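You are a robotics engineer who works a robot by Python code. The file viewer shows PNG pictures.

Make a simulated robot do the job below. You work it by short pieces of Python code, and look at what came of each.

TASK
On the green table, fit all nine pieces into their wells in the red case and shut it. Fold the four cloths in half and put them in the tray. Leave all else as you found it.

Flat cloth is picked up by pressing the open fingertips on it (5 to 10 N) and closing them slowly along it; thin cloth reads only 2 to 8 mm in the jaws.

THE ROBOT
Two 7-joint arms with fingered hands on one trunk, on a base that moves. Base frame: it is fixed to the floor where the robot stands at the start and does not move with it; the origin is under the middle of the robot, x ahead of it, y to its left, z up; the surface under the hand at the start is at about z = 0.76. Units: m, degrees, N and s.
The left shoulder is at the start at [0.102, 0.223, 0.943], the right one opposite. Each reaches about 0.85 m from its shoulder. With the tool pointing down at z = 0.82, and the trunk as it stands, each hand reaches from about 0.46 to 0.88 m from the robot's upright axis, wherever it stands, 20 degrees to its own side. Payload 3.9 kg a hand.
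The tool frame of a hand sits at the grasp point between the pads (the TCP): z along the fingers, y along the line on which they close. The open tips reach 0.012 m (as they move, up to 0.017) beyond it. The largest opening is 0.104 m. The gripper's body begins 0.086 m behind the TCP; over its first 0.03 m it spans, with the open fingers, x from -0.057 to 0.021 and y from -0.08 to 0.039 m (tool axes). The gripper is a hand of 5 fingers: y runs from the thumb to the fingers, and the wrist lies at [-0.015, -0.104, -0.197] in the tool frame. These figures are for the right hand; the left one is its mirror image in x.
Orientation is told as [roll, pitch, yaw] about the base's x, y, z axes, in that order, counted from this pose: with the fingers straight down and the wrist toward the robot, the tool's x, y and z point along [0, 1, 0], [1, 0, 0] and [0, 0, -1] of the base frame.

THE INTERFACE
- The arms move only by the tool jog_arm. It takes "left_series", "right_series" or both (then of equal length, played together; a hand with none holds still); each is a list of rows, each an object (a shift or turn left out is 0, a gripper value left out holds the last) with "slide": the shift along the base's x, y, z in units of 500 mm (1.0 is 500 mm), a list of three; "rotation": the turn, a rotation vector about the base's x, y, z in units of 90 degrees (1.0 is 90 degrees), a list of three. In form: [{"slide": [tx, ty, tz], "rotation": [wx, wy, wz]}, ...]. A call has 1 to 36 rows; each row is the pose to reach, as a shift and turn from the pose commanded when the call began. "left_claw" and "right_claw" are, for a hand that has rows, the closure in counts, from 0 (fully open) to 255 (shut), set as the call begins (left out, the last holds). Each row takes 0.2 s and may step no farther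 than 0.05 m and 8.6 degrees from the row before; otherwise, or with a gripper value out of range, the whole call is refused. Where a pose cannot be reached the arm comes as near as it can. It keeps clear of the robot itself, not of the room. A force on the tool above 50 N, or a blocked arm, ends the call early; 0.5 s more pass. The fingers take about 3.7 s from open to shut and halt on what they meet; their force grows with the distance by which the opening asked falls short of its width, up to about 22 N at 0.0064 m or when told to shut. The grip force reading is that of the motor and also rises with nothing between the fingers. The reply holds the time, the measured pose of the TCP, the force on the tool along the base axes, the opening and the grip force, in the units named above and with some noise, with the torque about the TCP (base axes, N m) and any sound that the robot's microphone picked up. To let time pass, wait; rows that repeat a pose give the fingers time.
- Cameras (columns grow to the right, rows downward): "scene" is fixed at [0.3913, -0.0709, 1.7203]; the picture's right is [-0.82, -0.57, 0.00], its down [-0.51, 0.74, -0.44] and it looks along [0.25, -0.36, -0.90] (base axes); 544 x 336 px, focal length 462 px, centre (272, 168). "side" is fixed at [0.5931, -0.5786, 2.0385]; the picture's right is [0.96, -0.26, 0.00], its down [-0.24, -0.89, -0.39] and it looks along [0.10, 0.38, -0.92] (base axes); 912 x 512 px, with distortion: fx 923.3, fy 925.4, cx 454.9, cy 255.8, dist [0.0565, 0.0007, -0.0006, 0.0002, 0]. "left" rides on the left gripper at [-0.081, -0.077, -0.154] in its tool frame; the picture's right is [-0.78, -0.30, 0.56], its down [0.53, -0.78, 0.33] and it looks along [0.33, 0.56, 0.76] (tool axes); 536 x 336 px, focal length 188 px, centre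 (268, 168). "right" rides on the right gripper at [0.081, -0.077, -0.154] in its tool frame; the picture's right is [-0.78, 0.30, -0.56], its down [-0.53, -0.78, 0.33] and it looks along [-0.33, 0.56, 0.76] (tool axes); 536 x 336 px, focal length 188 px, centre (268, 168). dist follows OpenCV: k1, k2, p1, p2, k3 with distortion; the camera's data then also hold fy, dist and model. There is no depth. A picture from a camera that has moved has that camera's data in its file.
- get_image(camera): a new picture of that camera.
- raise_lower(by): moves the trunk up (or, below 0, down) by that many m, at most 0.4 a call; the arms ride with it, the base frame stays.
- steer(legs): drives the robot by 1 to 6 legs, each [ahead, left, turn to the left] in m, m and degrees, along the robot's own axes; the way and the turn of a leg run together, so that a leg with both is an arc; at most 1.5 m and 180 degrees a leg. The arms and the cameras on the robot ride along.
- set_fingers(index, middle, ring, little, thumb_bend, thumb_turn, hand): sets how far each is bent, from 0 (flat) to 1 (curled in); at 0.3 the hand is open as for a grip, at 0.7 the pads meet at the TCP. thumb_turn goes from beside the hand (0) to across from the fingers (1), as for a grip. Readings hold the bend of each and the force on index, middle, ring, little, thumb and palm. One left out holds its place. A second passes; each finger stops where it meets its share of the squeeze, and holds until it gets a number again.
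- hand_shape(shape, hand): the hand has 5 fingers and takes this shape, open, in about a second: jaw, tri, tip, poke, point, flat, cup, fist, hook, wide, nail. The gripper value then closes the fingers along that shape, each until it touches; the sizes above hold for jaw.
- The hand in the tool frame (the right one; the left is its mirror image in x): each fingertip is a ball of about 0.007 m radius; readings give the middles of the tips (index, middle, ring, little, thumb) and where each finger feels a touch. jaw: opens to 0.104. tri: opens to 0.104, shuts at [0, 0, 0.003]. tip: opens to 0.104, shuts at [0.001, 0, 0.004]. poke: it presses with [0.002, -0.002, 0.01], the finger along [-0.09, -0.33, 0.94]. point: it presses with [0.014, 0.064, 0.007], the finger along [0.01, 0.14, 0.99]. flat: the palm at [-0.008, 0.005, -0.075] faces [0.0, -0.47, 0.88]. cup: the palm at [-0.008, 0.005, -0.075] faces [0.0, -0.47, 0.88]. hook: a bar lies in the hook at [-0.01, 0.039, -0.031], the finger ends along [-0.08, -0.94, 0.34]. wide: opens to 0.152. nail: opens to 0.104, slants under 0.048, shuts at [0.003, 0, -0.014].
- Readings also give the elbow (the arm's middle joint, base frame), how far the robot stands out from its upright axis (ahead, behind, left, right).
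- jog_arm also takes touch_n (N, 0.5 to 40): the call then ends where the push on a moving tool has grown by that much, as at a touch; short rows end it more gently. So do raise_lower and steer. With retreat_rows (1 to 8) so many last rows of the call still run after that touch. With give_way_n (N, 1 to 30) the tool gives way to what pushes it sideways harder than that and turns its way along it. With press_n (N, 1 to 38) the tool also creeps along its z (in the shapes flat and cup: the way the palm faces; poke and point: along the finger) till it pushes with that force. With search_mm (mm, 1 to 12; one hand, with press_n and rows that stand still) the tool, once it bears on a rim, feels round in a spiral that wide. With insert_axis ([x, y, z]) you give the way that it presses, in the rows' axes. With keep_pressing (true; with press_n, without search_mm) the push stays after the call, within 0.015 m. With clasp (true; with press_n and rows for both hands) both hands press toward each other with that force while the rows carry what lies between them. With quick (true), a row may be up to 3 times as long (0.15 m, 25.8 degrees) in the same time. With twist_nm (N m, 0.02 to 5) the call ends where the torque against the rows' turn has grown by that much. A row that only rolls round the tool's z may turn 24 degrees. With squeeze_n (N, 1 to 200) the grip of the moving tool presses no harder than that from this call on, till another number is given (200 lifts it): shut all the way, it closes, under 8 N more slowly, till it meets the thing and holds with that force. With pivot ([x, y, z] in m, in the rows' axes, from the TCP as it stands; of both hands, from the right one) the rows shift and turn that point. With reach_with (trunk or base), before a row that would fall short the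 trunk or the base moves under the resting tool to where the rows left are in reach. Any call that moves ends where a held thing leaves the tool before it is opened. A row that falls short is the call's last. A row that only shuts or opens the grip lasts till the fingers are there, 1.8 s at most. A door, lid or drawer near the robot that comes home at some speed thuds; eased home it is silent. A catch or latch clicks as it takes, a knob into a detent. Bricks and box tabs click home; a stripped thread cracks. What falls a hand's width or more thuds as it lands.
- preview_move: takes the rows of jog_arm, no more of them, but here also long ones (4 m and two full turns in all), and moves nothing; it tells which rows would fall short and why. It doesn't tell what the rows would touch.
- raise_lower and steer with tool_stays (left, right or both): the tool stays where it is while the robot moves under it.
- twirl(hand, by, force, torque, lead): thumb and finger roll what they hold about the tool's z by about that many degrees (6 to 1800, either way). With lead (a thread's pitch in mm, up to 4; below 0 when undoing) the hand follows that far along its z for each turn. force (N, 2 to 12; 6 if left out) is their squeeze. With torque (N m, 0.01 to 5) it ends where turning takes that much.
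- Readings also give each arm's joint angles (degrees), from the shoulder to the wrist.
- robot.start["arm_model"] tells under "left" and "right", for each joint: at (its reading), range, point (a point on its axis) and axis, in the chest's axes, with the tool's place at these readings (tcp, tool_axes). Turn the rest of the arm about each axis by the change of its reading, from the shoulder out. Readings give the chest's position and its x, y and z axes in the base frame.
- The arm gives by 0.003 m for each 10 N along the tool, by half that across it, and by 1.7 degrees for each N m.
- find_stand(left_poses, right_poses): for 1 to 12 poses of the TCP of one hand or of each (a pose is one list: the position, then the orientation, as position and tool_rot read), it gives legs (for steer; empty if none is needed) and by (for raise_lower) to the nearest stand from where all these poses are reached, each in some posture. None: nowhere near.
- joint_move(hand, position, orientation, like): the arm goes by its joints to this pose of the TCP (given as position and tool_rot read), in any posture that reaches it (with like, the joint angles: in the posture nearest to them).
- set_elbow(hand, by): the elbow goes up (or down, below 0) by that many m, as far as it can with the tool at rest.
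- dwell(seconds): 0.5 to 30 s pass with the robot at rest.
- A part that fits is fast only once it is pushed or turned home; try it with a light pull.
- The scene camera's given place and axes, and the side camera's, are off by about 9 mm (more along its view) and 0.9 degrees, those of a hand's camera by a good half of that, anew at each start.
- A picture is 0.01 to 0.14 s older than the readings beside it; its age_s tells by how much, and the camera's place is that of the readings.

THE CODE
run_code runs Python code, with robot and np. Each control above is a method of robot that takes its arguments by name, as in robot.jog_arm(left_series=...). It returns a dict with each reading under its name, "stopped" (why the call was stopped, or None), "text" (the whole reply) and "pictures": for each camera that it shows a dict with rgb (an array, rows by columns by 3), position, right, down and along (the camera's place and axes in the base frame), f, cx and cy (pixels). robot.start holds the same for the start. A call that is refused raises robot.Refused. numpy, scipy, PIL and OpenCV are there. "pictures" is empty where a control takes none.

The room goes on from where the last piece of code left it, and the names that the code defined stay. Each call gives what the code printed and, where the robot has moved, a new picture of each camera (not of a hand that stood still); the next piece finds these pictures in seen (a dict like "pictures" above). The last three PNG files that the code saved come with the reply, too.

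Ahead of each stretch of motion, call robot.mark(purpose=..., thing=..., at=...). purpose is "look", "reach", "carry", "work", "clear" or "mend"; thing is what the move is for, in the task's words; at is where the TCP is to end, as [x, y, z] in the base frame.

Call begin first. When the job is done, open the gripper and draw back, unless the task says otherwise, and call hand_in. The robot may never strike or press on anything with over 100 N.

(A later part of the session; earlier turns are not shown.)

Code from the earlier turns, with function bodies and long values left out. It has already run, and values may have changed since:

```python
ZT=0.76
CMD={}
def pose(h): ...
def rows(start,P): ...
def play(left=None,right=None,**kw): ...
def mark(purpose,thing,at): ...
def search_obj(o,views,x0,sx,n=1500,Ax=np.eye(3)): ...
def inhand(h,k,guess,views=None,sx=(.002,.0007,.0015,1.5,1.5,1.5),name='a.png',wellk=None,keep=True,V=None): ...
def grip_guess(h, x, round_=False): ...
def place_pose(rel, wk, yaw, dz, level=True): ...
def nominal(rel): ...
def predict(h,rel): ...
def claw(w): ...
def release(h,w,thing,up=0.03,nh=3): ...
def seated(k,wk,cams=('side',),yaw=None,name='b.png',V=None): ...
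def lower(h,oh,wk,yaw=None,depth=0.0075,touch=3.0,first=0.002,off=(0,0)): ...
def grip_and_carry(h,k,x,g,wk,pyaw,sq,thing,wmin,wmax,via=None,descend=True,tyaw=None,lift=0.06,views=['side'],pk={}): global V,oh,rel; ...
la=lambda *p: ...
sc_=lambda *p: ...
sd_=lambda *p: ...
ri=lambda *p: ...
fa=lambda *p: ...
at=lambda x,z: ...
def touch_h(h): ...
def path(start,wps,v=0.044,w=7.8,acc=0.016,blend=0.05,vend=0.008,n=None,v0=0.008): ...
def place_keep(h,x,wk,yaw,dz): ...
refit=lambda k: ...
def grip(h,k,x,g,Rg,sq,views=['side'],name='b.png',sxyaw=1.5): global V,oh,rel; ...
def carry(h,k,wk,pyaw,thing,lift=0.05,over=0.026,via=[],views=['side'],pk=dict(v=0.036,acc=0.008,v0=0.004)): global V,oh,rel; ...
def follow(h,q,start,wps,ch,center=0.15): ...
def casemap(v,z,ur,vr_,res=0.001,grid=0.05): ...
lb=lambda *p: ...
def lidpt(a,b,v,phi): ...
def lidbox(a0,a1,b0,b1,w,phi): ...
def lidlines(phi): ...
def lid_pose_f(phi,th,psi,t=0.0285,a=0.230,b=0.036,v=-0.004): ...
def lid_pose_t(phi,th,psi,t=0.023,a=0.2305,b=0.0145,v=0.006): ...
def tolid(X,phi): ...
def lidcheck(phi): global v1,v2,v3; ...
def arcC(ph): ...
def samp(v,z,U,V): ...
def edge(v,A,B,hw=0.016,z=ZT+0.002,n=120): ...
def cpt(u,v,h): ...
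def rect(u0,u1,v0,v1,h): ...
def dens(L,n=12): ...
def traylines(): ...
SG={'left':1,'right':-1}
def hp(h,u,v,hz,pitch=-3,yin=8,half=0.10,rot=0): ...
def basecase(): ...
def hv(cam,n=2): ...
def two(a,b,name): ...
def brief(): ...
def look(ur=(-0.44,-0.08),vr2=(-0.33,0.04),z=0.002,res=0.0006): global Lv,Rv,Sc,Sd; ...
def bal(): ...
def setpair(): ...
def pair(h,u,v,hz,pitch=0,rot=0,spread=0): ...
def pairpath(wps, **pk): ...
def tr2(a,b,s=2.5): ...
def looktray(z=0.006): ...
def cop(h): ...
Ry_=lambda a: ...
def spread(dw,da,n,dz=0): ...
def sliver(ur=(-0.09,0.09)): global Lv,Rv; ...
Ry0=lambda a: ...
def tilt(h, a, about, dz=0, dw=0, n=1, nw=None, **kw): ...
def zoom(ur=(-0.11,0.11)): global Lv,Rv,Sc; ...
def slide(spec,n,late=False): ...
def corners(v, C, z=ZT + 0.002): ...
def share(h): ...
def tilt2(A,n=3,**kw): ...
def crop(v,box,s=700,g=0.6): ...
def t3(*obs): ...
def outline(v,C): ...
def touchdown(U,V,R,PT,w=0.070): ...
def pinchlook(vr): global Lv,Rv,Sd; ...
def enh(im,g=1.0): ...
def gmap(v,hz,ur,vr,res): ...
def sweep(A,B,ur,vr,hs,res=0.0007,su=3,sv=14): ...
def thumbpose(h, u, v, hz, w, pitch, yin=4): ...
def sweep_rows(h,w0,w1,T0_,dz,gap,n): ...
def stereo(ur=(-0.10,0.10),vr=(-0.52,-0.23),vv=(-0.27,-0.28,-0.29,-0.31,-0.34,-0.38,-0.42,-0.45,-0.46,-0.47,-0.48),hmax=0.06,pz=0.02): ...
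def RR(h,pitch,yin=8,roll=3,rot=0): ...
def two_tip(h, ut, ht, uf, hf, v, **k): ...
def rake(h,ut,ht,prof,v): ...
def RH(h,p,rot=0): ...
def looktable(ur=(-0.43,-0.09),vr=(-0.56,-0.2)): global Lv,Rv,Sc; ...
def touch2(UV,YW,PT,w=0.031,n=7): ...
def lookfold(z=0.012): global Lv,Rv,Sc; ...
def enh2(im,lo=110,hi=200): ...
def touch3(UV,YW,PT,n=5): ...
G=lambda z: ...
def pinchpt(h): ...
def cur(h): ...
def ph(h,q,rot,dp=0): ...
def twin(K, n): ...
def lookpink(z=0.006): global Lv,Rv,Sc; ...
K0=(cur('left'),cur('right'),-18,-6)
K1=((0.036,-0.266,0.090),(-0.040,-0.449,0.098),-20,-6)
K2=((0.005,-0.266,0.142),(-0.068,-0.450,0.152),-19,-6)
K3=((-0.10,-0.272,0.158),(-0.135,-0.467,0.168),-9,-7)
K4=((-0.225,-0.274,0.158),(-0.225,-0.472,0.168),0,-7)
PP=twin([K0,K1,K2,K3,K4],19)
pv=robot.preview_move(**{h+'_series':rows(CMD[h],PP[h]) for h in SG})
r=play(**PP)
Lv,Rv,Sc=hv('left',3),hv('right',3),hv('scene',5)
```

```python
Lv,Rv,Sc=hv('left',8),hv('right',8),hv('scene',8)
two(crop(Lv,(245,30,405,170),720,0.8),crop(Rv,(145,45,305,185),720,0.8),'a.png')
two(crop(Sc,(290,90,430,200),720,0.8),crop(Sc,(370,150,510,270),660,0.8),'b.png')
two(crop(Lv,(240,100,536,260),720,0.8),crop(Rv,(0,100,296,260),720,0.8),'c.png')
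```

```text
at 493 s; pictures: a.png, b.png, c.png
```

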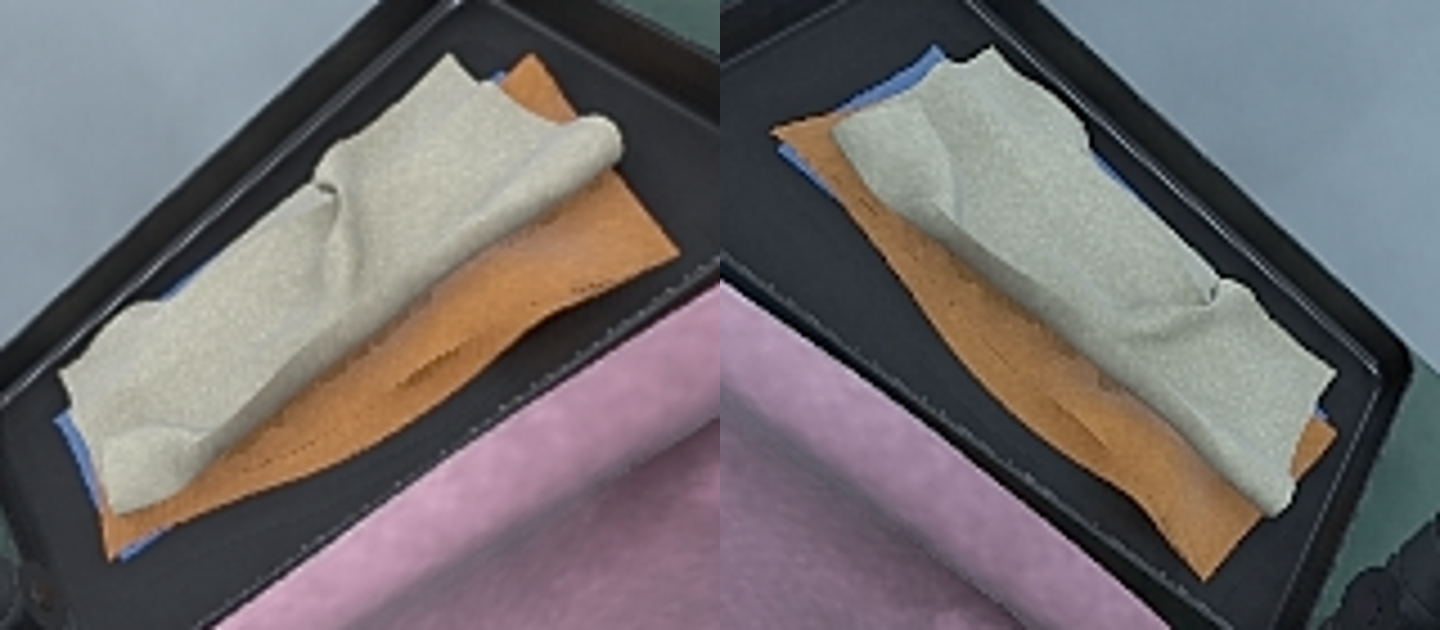

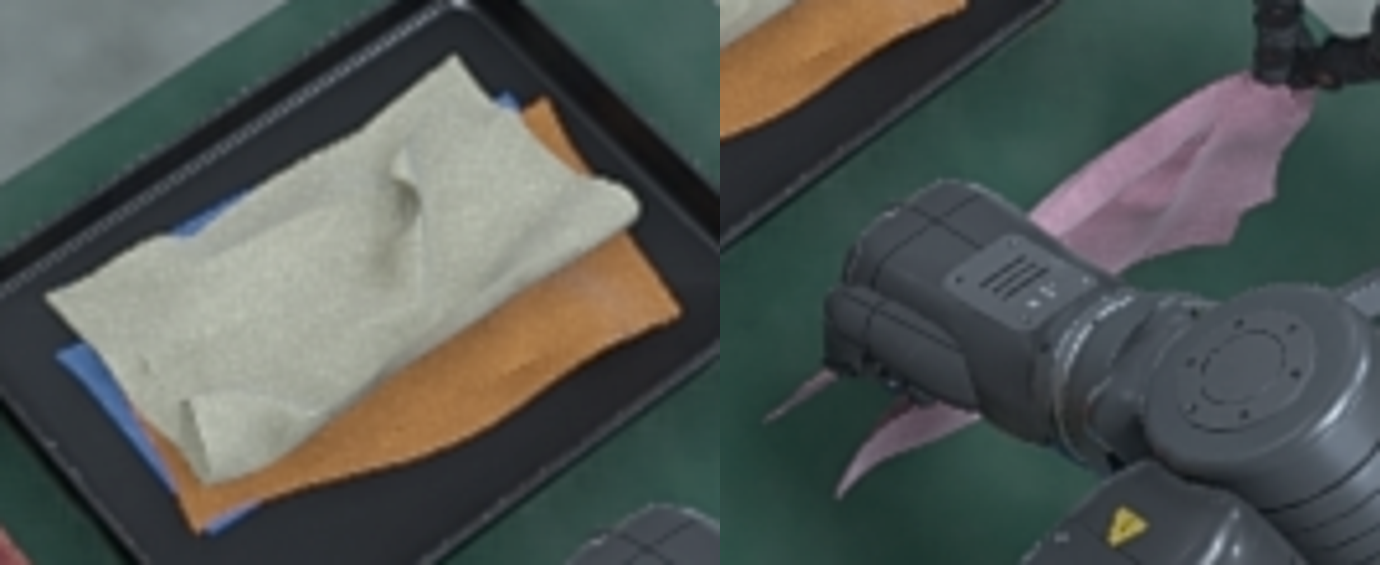

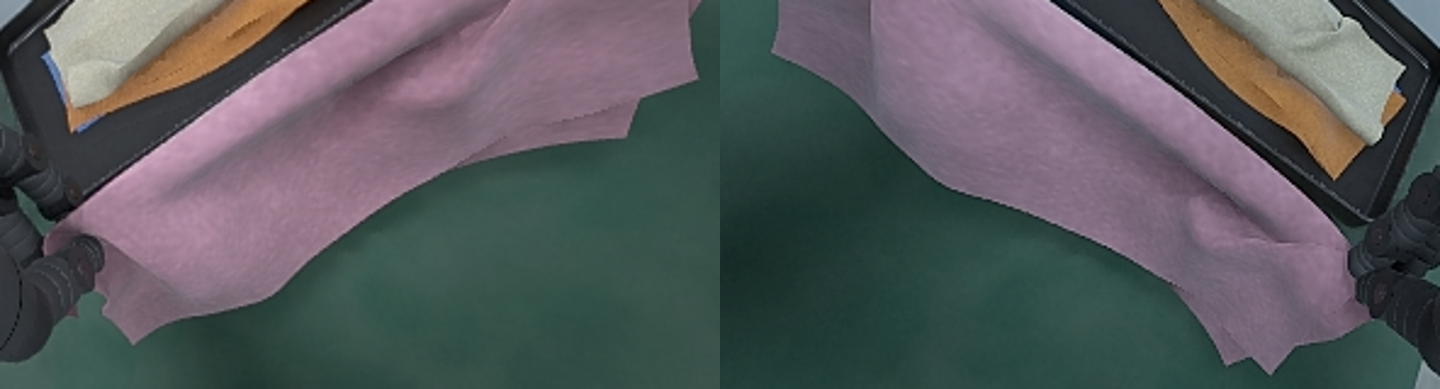

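```python
C_={'farL':t3((Lv,(271.3,230.8)),(Sc,(379.1,239.7))),'nearL':t3((Lv,(295.1,242.3)),(Sc,(395.0,256.1)),(Rv,(21.4,121.8))),
'farR':t3((Rv,(208.5,250.9)),(Sc,(478.6,201.5)),(Lv,(497.4,156.7))),'nearR':t3((Rv,(226.2,253.8)),(Sc,(488.2,191.8)),(Lv,(527,132.1)))}
for k,v in C_.items():
    h='left' if k[-1]=='L' else 'right'; pp=cur(h)
    print(k,v,np.round(v[0]-pp,3),round(np.linalg.norm(v[0]-pp),3))
print(np.linalg.norm(C_['farL'][0]-C_['farR'][0]),np.linalg.norm(C_['nearL'][0]-C_['nearR'][0]))
```

```text
farL (array([-0.2104, -0.2269,  0.087 ]), [array([-1.6, -6.9]), array([2. , 4.5])]) [ 0.015  0.047 -0.071] 0.086
nearL (array([-0.242 , -0.2411,  0.0645]), [array([-0.3, -0.1]), array([-0.1, -0.3]), array([-0.7,  0.8])]) [-0.017  0.033 -0.093] 0.101
farR (array([-0.2596, -0.4699,  0.0508]), [array([-0.7,  0.3]), array([-0.3, -0.3]), array([ 0.8, -0.3])]) [-0.035  0.003 -0.118] 0.123
nearR (array([-0.2578, -0.482 ,  0.083 ]), [array([-0.7,  0.5]), array([-0.2, -0.3]), array([ 0.5, -0.4])]) [-0.034 -0.009 -0.086] 0.092
0.2505595338437554 0.24212538074311826
at 493 s; pictures: none, as the robot has not moved
```

```python
print('beige roll',t3((Lv,(267.2,127.1)),(Rv,(189.4,65)),(Sc,(326.6,167.4))))
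K0=(cur('left'),cur('right'),0,-7)
K1=((-0.195,-0.281,0.108),(-0.185,-0.476,0.140),2,-6)
K2=((-0.150,-0.287,0.076),(-0.115,-0.475,0.128),8,-4)
K3=((-0.098,-0.290,0.068),(-0.048,-0.472,0.128),12,-2)
K4=((-0.052,-0.287,0.063),(-0.056,-0.481,0.102),0,-1)
PP=twin([K0,K1,K2,K3,K4],19)
pv=robot.preview_move(**{h+'_series':rows(CMD[h],PP[h]) for h in SG}); print(pv['text'][:200])
assert 'every row' in pv['text']
mark('carry','pink cloth',PP['left'][-1][0])
r=play(**PP); print(r['stopped']); brief(); print(cur('left'),cur('right'))
lookpink()
```

```text
beige roll (array([-0.0003, -0.27  ,  0.032 ]), [array([-0.8, -0.2]), array([-0.5,  1.1]), array([ 0.1, -0.5])])
span [0.199 0.199 0.199 0.198 0.198 0.198 0.197 0.197 0.198 0.198 0.199 0.2   0.2   0.199 0.196 0.195 0.195 0.197 0.198]
every row is in reach
left fingertips at the last pose, as now bent (base frame): [[0.516, -0.525, 0.819], [0.501, -0.5, 0.828], [0.52, -0.491, 0.89], [0.524, -0.48, 0.894], [0.505, -0.521, 0.825]]
ri
TEXT: ["left joints allow a turn about the tool's z of: [80.0, -80.0]", "right joints allow a turn about the tool's z of: [70.0, -20.0]"]
None
left uvh [-0.0518 -0.2834  0.0621] [-0.2  5.9 -2.7] F [0.1, 0.1, -0.1] w 0.0015 gf 22.0 ff [0.0, 0.0, 0.0, 0.0, 0.1, 0.0] el [-0.34  0.21]
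right uvh [-0.0495 -0.4821  0.1035] [0.5 5.9 4.6] F [0.2, 0.1, 0.6] w 0.0 gf 21.7 ff [0.0, 0.1, 0.0, 0.1, 0.1, 0.0] el [-0.35  0.27]
[-0.05142746 -0.2861829   0.06260686] [-0.05501533 -0.48129196  0.10166011]
at 497 s; pictures: scene, right, left, side, a.png, b.png, c.png
```

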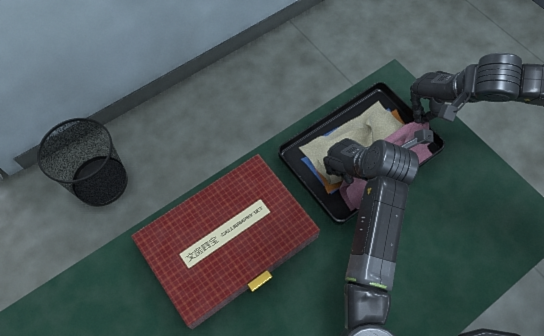

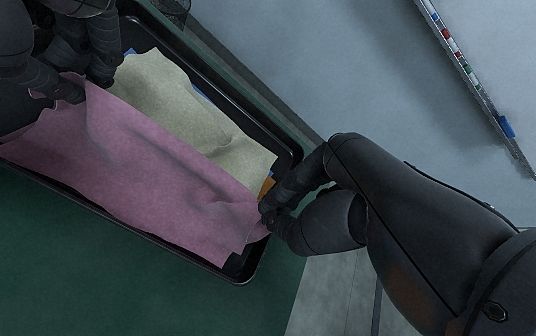

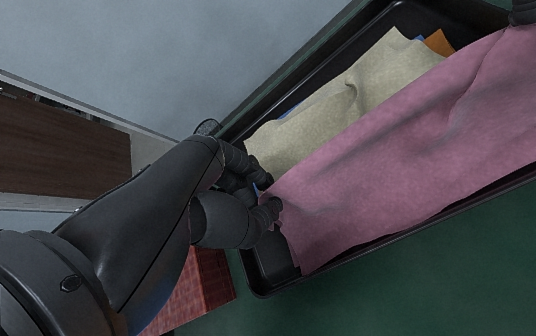

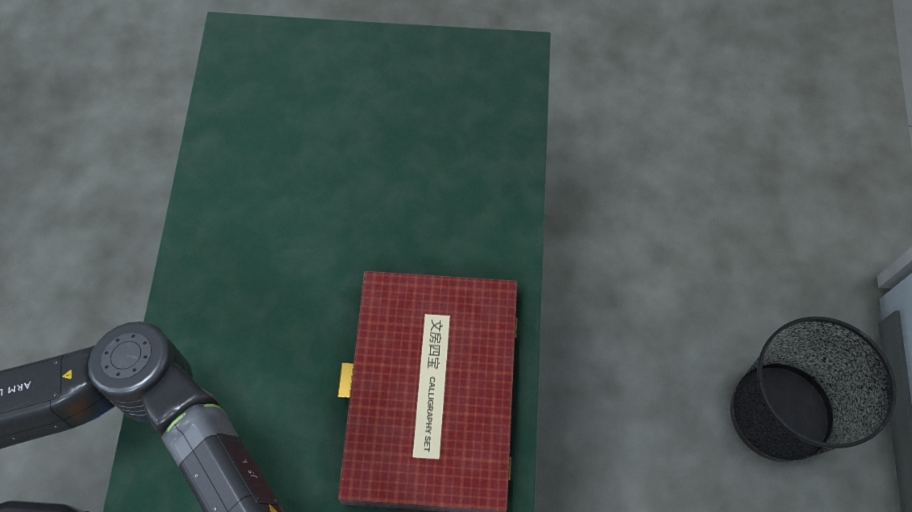

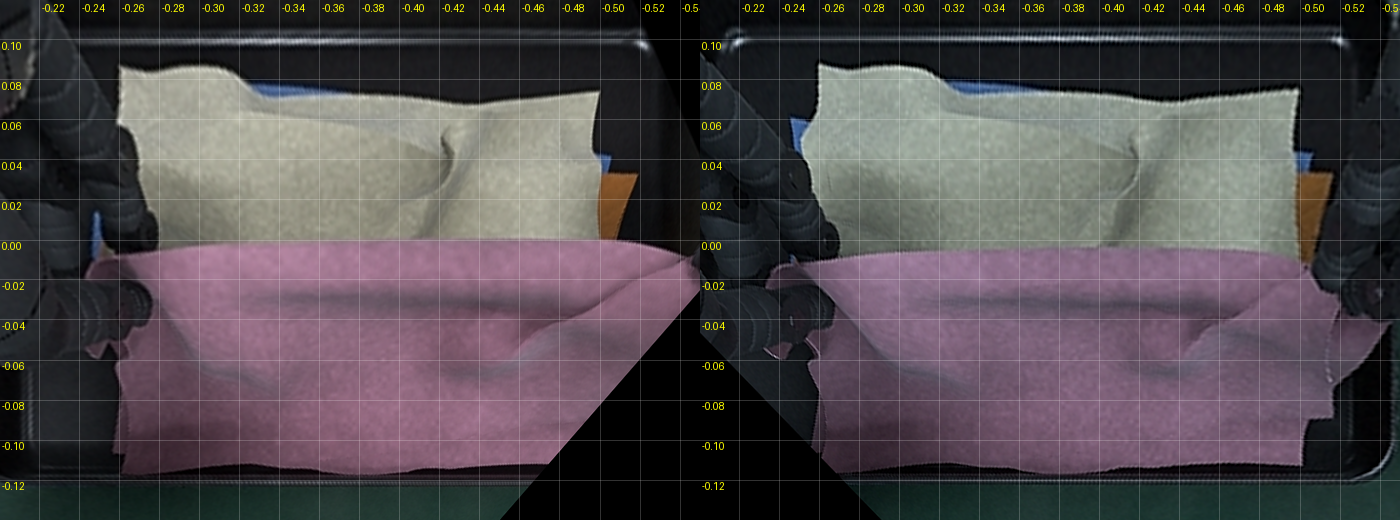

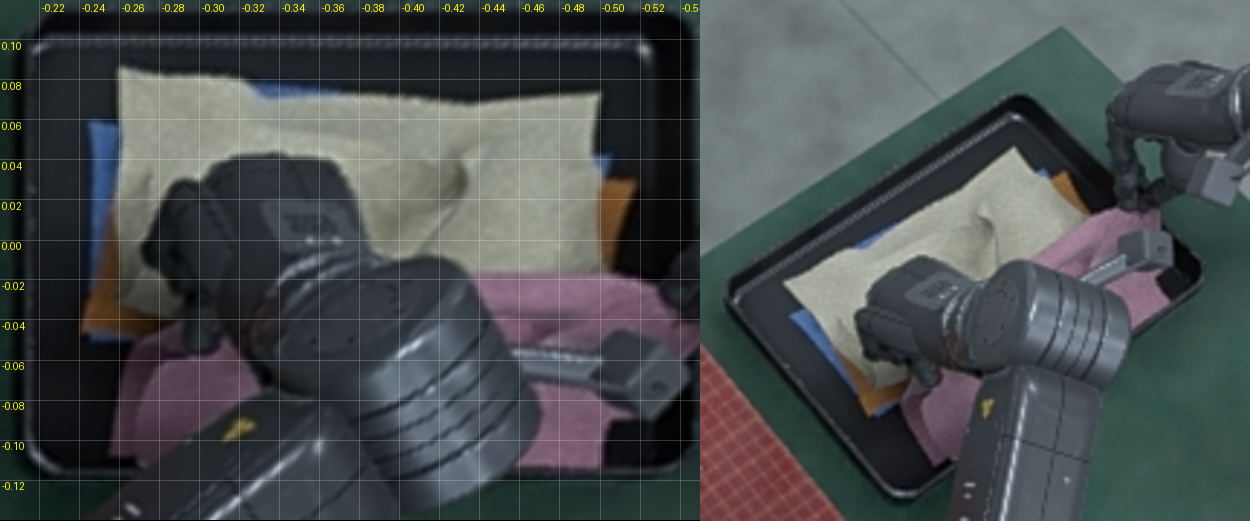

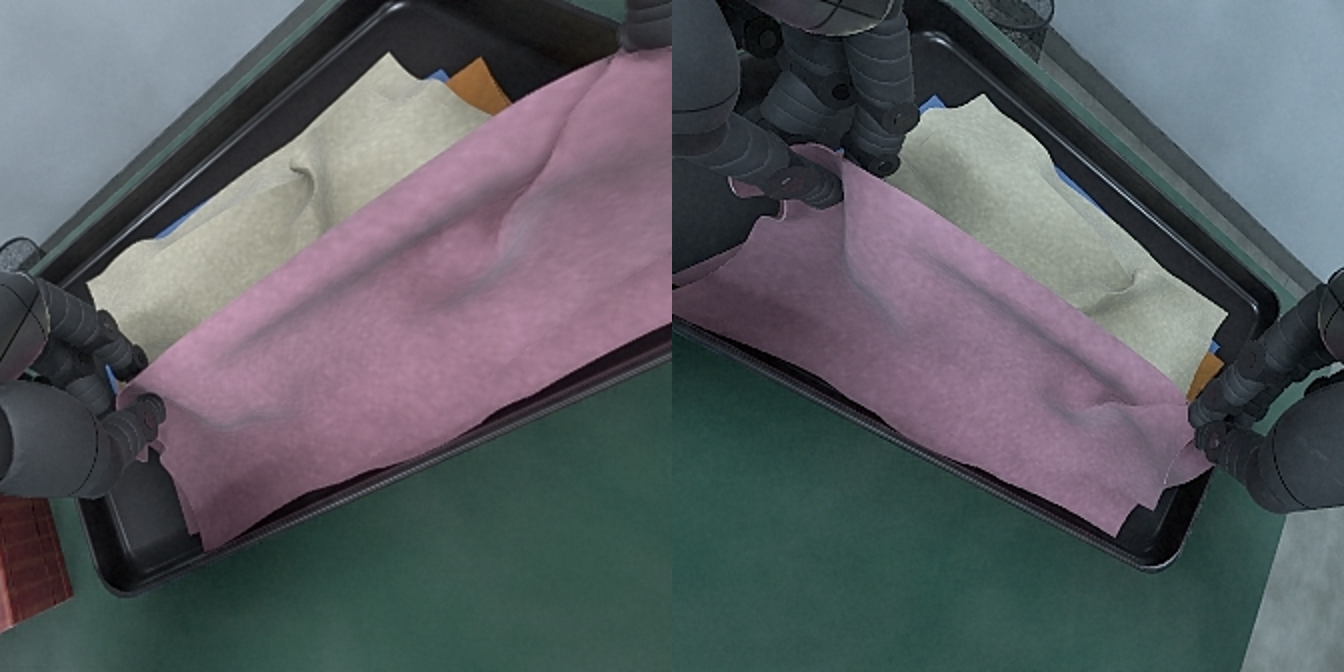

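```python
Lv,Rv,Sc=hv('left',6),hv('right',6),hv('scene',8)
two(crop(Lv,(250,190,370,310),720,0.7),crop(Rv,(170,180,290,300),720,0.7),'a.png')
two(crop(Sc,(320,170,380,230),720,0.7),crop(Sc,(400,110,460,170),720,0.7),'b.png')
```

```text
at 497 s; pictures: a.png, b.png
```

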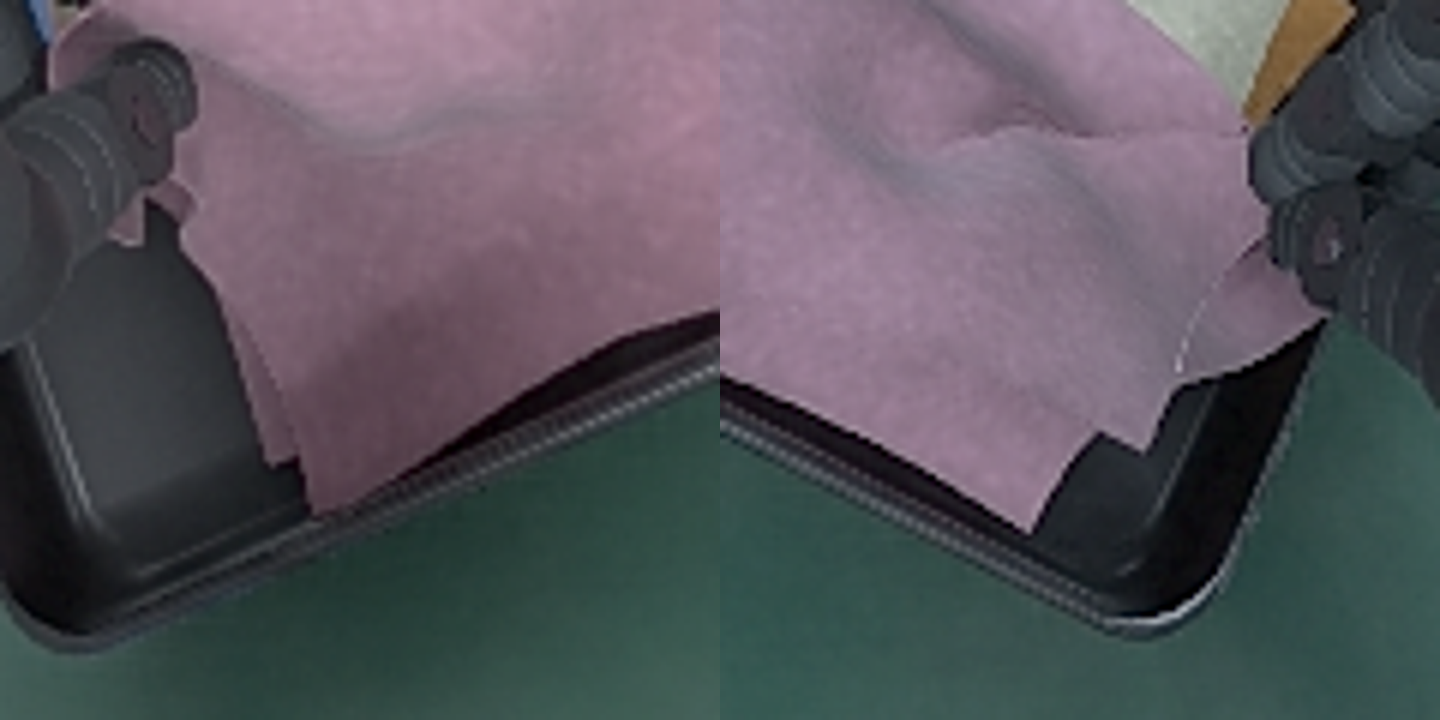

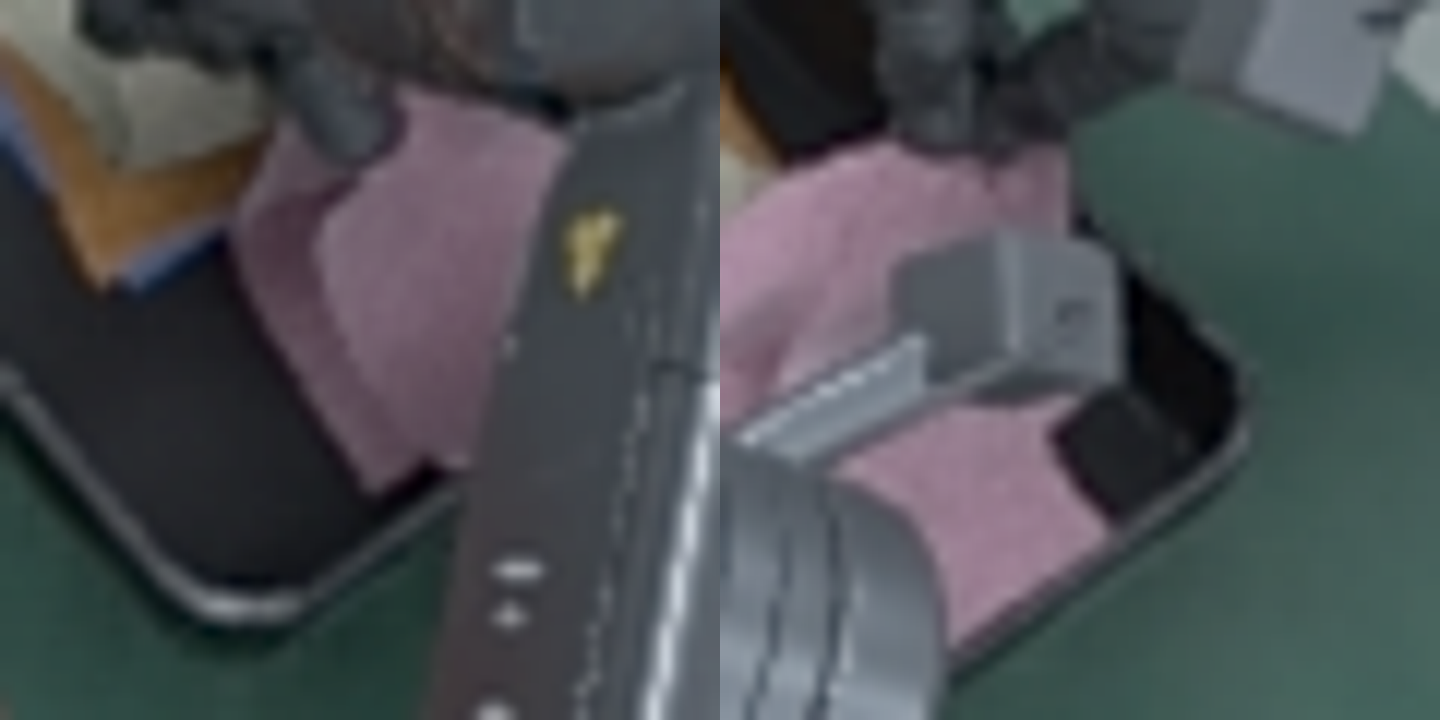

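```python
K0=(cur('left'),cur('right'),0,-1)
K1=((-0.052,-0.280,0.062),(-0.068,-0.475,0.088),-2,-1)
K2=((-0.038,-0.279,0.058),(-0.048,-0.476,0.066),-1,0)
K3=((-0.022,-0.279,0.054),(-0.024,-0.477,0.049),0,1)
PP=twin([K0,K1,K2,K3],10)
pv=robot.preview_move(**{h+'_series':rows(CMD[h],PP[h]) for h in SG}); print(pv['text'][:200])
assert 'every row' in pv['text']
mark('carry','pink cloth',PP['right'][-1][0])
r=play(**PP); print(r['stopped']); brief(); print(cur('left'),cur('right'))
lookpink()
```

```text
span [0.198 0.198 0.197 0.197 0.197 0.197 0.198 0.198 0.198 0.198]
every row is in reach
left fingertips at the last pose, as now bent (base frame): [[0.547, -0.528, 0.809], [0.532, -0.502, 0.82], [0.553, -0.494, 0.881], [0.557, -0.483, 0.885], [0.536, -0.522, 0.816]
TEXT: ["left joints allow a turn about the tool's z of: [60.0, -60.0]", "right joints allow a turn about the tool's z of: [60.0, -20.0]"]
None
left uvh [-0.0218 -0.2754  0.0535] [-0.1  8.1 -2.6] F [0.2, -0.5, -0.4] w 0.0015 gf 22.5 ff [0.1, 0.1, 0.1, 0.0, 0.0, 0.0] el [-0.33  0.21]
right uvh [-0.0177 -0.4774  0.0502] [0.7 7.8 4.5] F [0.4, 0.3, 0.8] w 0.0 gf 21.6 ff [0.1, 0.0, 0.0, 0.0, 0.0, 0.0] el [-0.34  0.24]
[-0.02138869 -0.27810292  0.05398251] [-0.02336052 -0.47652387  0.048547  ]
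at 500 s; pictures: scene, right, left, side, a.png, b.png, c.png
```

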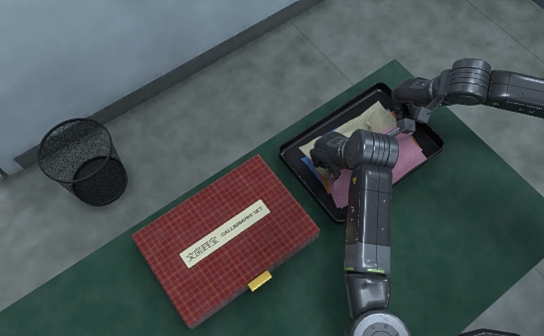

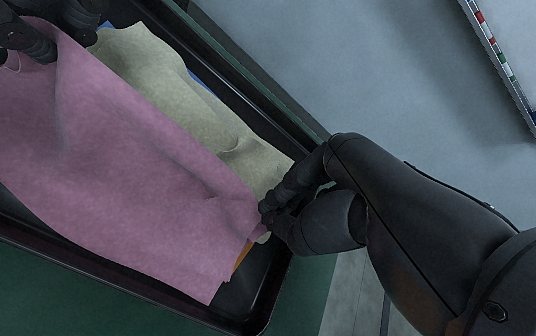

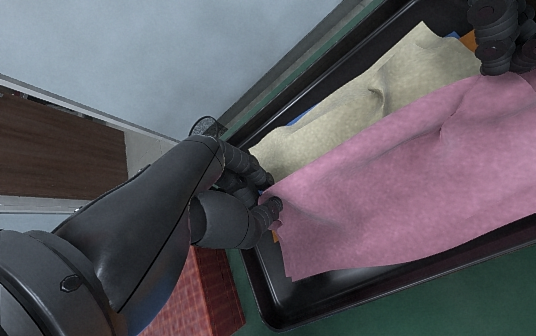

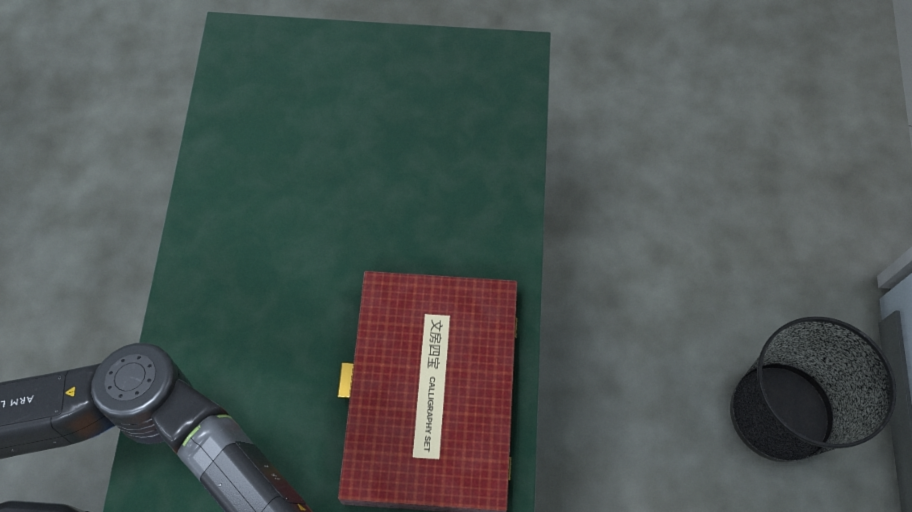

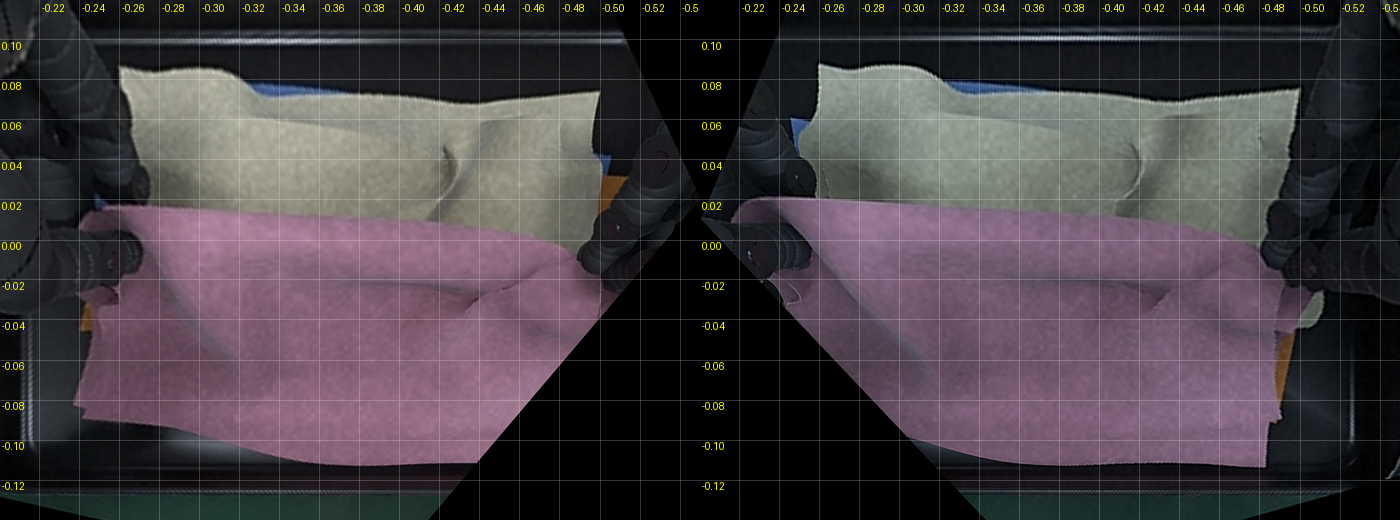

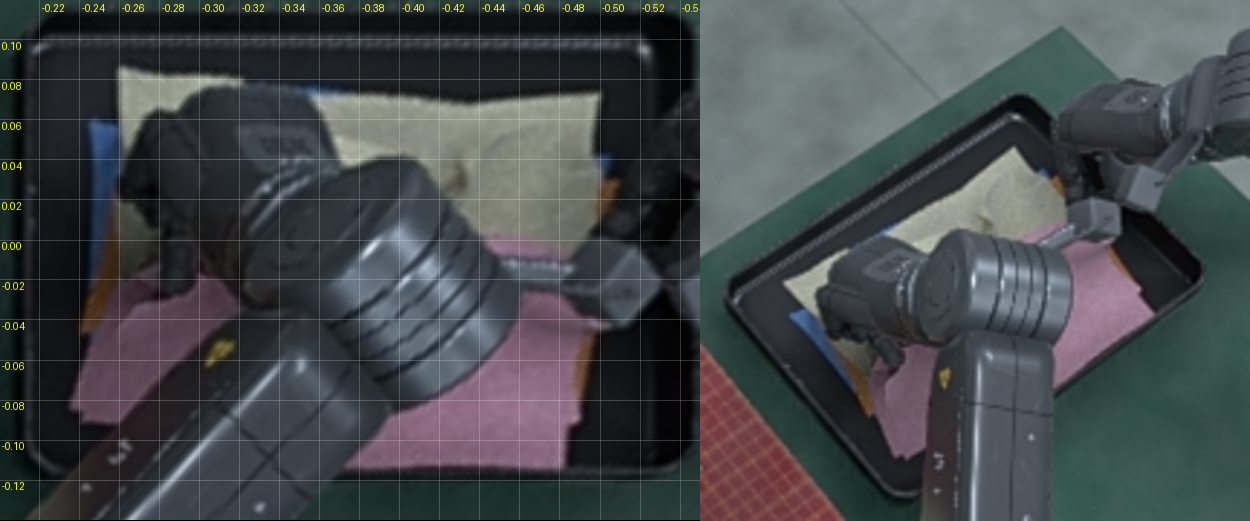

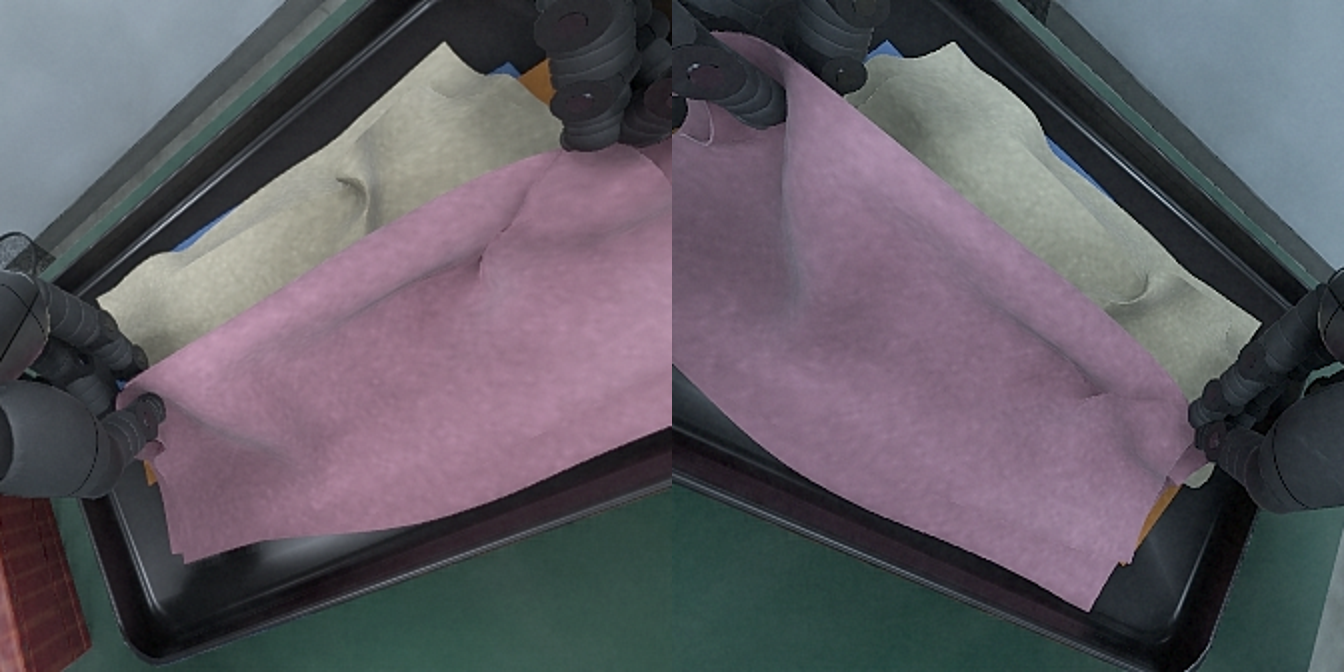

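```python
L0,R0=cur('left'),cur('right'); PP={h:[] for h in SG}
for f,dz,dp in [(0,0,1),(0.08,-0.0005,1),(0.28,-0.001,1),(0.5,-0.002,1),(0.75,-0.002,1),(1.0,-0.001,1),(1.15,0.005,0),(1.22,0.017,-1.5),(1.22,0.032,-3.5),(1.2,0.045,-5.5),(1.15,0.052,-7)]:
    PP['left'].append(ph('left',L0+[0.028*f,0,dz],0,dp)); PP['right'].append(ph('right',R0+[0.018*f,0,dz],0,dp))
pv=robot.preview_move(**{h+'_series':rows(CMD[h],PP[h]) for h in SG}); print(pv['text'][:200])
assert 'every row' in pv['text']
mark('clear','pink cloth',PP['right'][-1][0])
r=play(**PP,left_claw=claw(0.045),right_claw=claw(0.045)); print(r['stopped']); brief()
lookpink(0.02)
```

```text
every row is in reach
left fingertips at the last pose, as now bent (base frame): [[0.579, -0.538, 0.863], [0.563, -0.512, 0.87], [0.576, -0.501, 0.933], [0.579, -0.49, 0.937], [0.567, -0.532, 0.868]]
TEXT: ["left joints allow a turn about the tool's z of: [50.0, -50.0]", "right joints allow a turn about the tool's z of: [60.0, -20.0]"]
None
Traceback (most recent call last):
  File "code218", line 8, in <module>
    r=play(**PP,left_claw=claw(0.045),right_claw=claw(0.045)); print(r['stopped']); brief()
                                                                                    ~~~~~^^
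  File "code89", line 5, in brief
    for h in SG: print(h,'uvh',np.round(tocase(pose(h)[0])+[0,0,0.018],4),np.round(torpy(pose(h)[1])-[0,0,CY],1),'F',ST[h+'_force'],'w',ST[h+'_grip_width'],'gf',ST[h+'_grip_force'],'ff',ST[h+'_finger forces'],'el',np.round(tocase(np.array(ST[h+'_elbow']))[[0,2]]+[0,0.018],2))
                                                                                   ~~~~~^^^^^^^^^^^^
  File "code10", line 4, in torpy
    def torpy(R): return Rot.from_matrix(R@R0.T).as_euler('xyz',degrees=True)
                         ~~~~~~~~~~~~~~~^^^^^^^^
ValueError: Expected `matrix` to have shape (3, 3) or (N, 3, 3), got ()
at 502 s; pictures: scene, right, left, side
```

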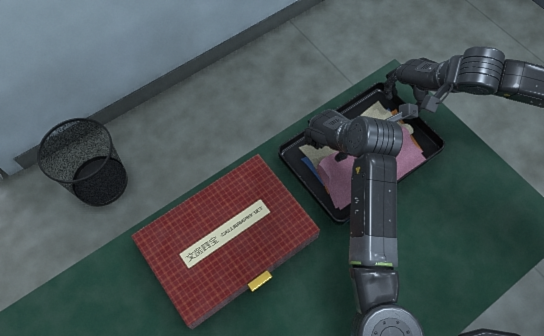

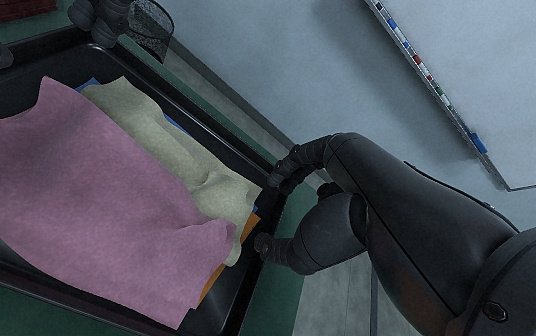

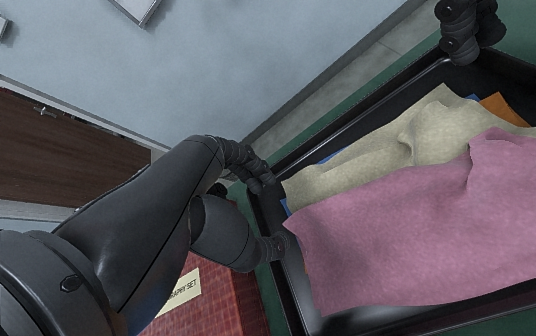

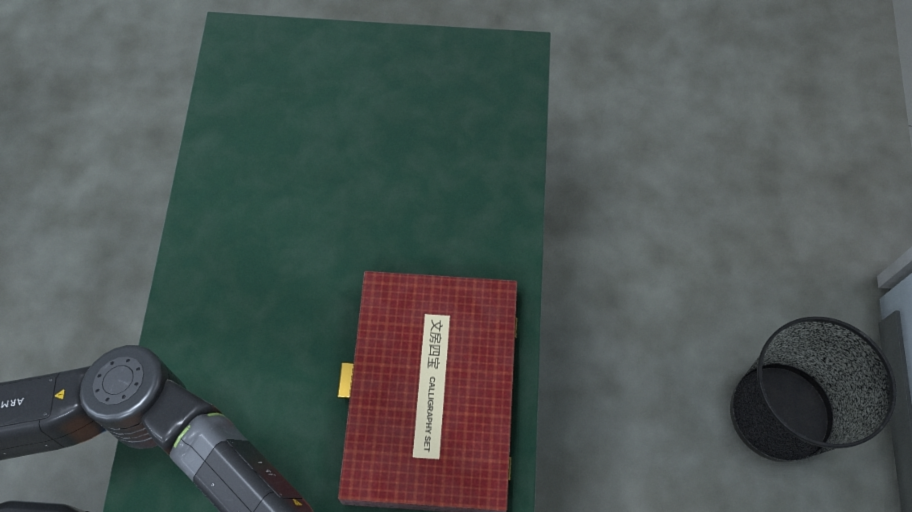

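```python
R0=np.array([[0.,1,0],[1,0,0],[0,0,-1]])
for h in SG: CMD[h]=pose(h)
brief()
lookpink(0.02)
Lv,Rv=hv('left',4),hv('right',4)
stereo(ur=(-0.125,0.09),vr=(-0.53,-0.22),vv=(-0.25,-0.27,-0.29,-0.32,-0.35,-0.38,-0.41,-0.44,-0.46,-0.48),hmax=0.07,pz=0.025)
```

```text
left uvh [ 0.0103 -0.2748  0.1054] [ 0.   0.3 -2.7] F [0.1, 0.3, 0.0] w 0.0459 gf 0.0 ff [0.0, 0.1, 0.1, 0.0, 0.0, 0.0] el [-0.33  0.23]
right uvh [ 0.0033 -0.4775  0.1032] [-0.1  0.   4.6] F [0.0, -0.2, 0.5] w 0.0451 gf 0.1 ff [0.0, 0.0, 0.0, 0.0, 0.1, 0.1] el [-0.34  0.26]
u      (-0.25, -0.27, -0.29, -0.32, -0.35, -0.38, -0.41, -0.44, -0.46, -0.48)
 0.075  11(1.0)  11(0.9)  16(0.6)  16(0.8)    -        -        -       0(0.5)    -        -    
 0.070  11(1.0)  11(0.9)  16(0.7)  19(0.8)   5(0.6)   4(0.5)   9(0.7)   6(0.6)   0(0.5)   0(0.5)
 0.065  10(1.0)  11(0.9)  18(0.7)  21(0.9)  10(0.8)   9(0.9)   9(0.8)   4(0.7)   5(0.8)   5(0.8)
 0.060  12(0.9)  12(0.9)  17(0.7)  20(0.7)  12(0.8)  11(0.8)  10(0.8)   8(0.8)   8(0.5)   7(0.7)
 0.055  12(0.9)  13(0.9)  18(0.7)  22(0.8)  16(0.7)  14(0.7)  12(0.8)    -        -      11(0.8)
 0.050  13(0.8)  15(0.8)  19(0.7)  25(0.8)  21(0.5)  17(0.5)  14(0.5)    -      19(0.6)  13(0.8)
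 0.045  16(0.6)  17(0.7)  20(0.8)  26(0.8)  25(0.6)  21(0.6)  55(0.5)    -      17(0.8)  11(0.8)
 0.040   9(0.6)  19(0.5)  22(0.9)  26(0.9)  26(0.9)  25(0.8)    -      20(0.6)  16(0.8)  11(0.8)
 0.035  12(0.7)  20(0.5)  24(0.9)  26(0.9)  25(0.9)  25(0.9)  25(0.5)  21(0.6)  16(0.7)  12(0.7)
 0.030  16(0.5)    -      26(0.7)  25(0.8)  23(0.9)  24(0.9)  31(0.8)  22(0.7)  17(0.9)  16(0.8)
 0.025    -        -      24(0.6)  25(0.8)  22(0.9)  21(0.9)  36(0.7)  23(0.6)  18(0.9)  16(0.9)
 0.020    -        -        -      25(0.6)  20(0.9)  17(0.9)  38(0.6)  19(0.7)  18(0.9)  14(0.9)
 0.015  41(0.6)  42(0.6)  45(0.5)    -        -      16(0.9)  36(0.6)  19(0.7)  15(0.8)  11(0.9)
 0.010  49(0.7)  47(0.8)  47(0.8)    -        -        -      29(0.5)  14(0.8)  14(0.9)  10(0.9)
 0.005  38(0.8)  46(0.8)  46(0.7)  47(0.8)  42(0.5)    -      28(0.6)  12(0.9)  13(0.9)  11(0.8)
-0.000  32(0.8)  41(0.8)  46(0.6)  48(0.9)  45(0.8)  39(0.5)  31(0.5)  12(0.8)  15(0.5)  12(0.7)
-0.005  36(0.7)  32(0.8)  40(0.6)  46(0.9)  46(0.9)  43(0.7)    -      14(0.6)  21(0.6)  16(0.7)
-0.010  14(0.6)  26(0.6)  42(0.5)  45(0.7)  45(0.8)  44(0.8)    -      24(0.6)  24(0.8)  15(0.7)
-0.015  14(0.7)  23(0.5)  29(0.5)  41(0.8)  42(0.8)  44(0.9)  40(0.6)  31(0.7)  27(0.8)  21(0.7)
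-0.020  15(0.8)  21(0.6)    -      38(0.9)  38(0.8)  42(0.7)  40(0.6)  35(0.8)  32(0.8)  29(0.7)
-0.025  16(0.7)  20(0.6)  27(0.5)  35(0.8)  33(0.8)  34(0.7)  37(0.6)  37(0.9)  33(0.8)  29(0.8)
-0.030  -4(0.6)  20(0.7)    -      34(0.8)  29(0.8)  28(0.8)  35(0.6)  35(0.8)  32(0.8)  28(0.7)
-0.035    -      16(0.7)  23(0.5)  33(0.8)  26(0.9)  27(0.9)  32(0.7)  37(0.8)  30(0.7)    -    
-0.040    -      17(0.6)  22(0.7)  30(0.9)  24(0.8)  24(0.9)  33(0.8)  34(0.8)  29(0.5)    -    
-0.045    -      17(0.7)  20(0.6)  28(0.8)  21(0.8)  23(0.8)  33(0.8)  30(0.6)  24(0.7)    -    
-0.050    -       8(0.5)  16(0.7)  25(0.7)  17(0.8)  19(0.8)  31(0.7)  25(0.7)  23(0.7)    -    
-0.055    -        -      12(0.7)  21(0.8)  14(0.9)  16(0.8)  29(0.8)  22(0.7)    -        -    
-0.060    -        -      12(0.7)  18(0.8)  13(0.9)  15(0.9)  24(0.8)  21(0.7)    -        -    
-0.065    -        -      13(0.7)  16(0.8)  12(0.9)  13(0.8)  22(0.8)  22(0.7)    -        -    
-0.070    -        -       6(0.5)  14(0.8)  11(0.9)  12(0.9)  18(0.8)  21(0.8)    -        -    
-0.075    -        -        -      14(0.8)  11(0.9)  12(0.9)  15(0.9)  18(0.7)    -        -    
-0.080    -        -        -      12(0.9)  10(0.9)  10(0.9)  14(0.9)  14(0.6)    -        -    
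-0.085    -        -        -      11(0.8)  10(0.9)  10(0.9)  13(0.9)  -4(0.5)    -        -    
-0.090    -        -        -      12(0.7)  10(0.9)   9(0.9)  11(0.8)    -        -        -    
-0.095    -        -        -      10(0.7)  10(0.9)   9(0.9)  10(0.8)    -        -        -    
-0.100    -        -        -        -      10(0.9)   8(0.9)   7(0.8)    -        -        -    
-0.105    -        -        -        -       9(0.9)   8(0.9)   7(0.7)    -        -        -    
-0.110    -        -        -        -       9(0.9)   8(0.8)   7(0.7)    -        -        -    
-0.115    -        -        -        -       6(0.7)    -        -        -        -        -    
-0.120    -        -        -        -        -        -        -        -        -        -
at 502 s; pictures: b.png, a.png, c.png
```

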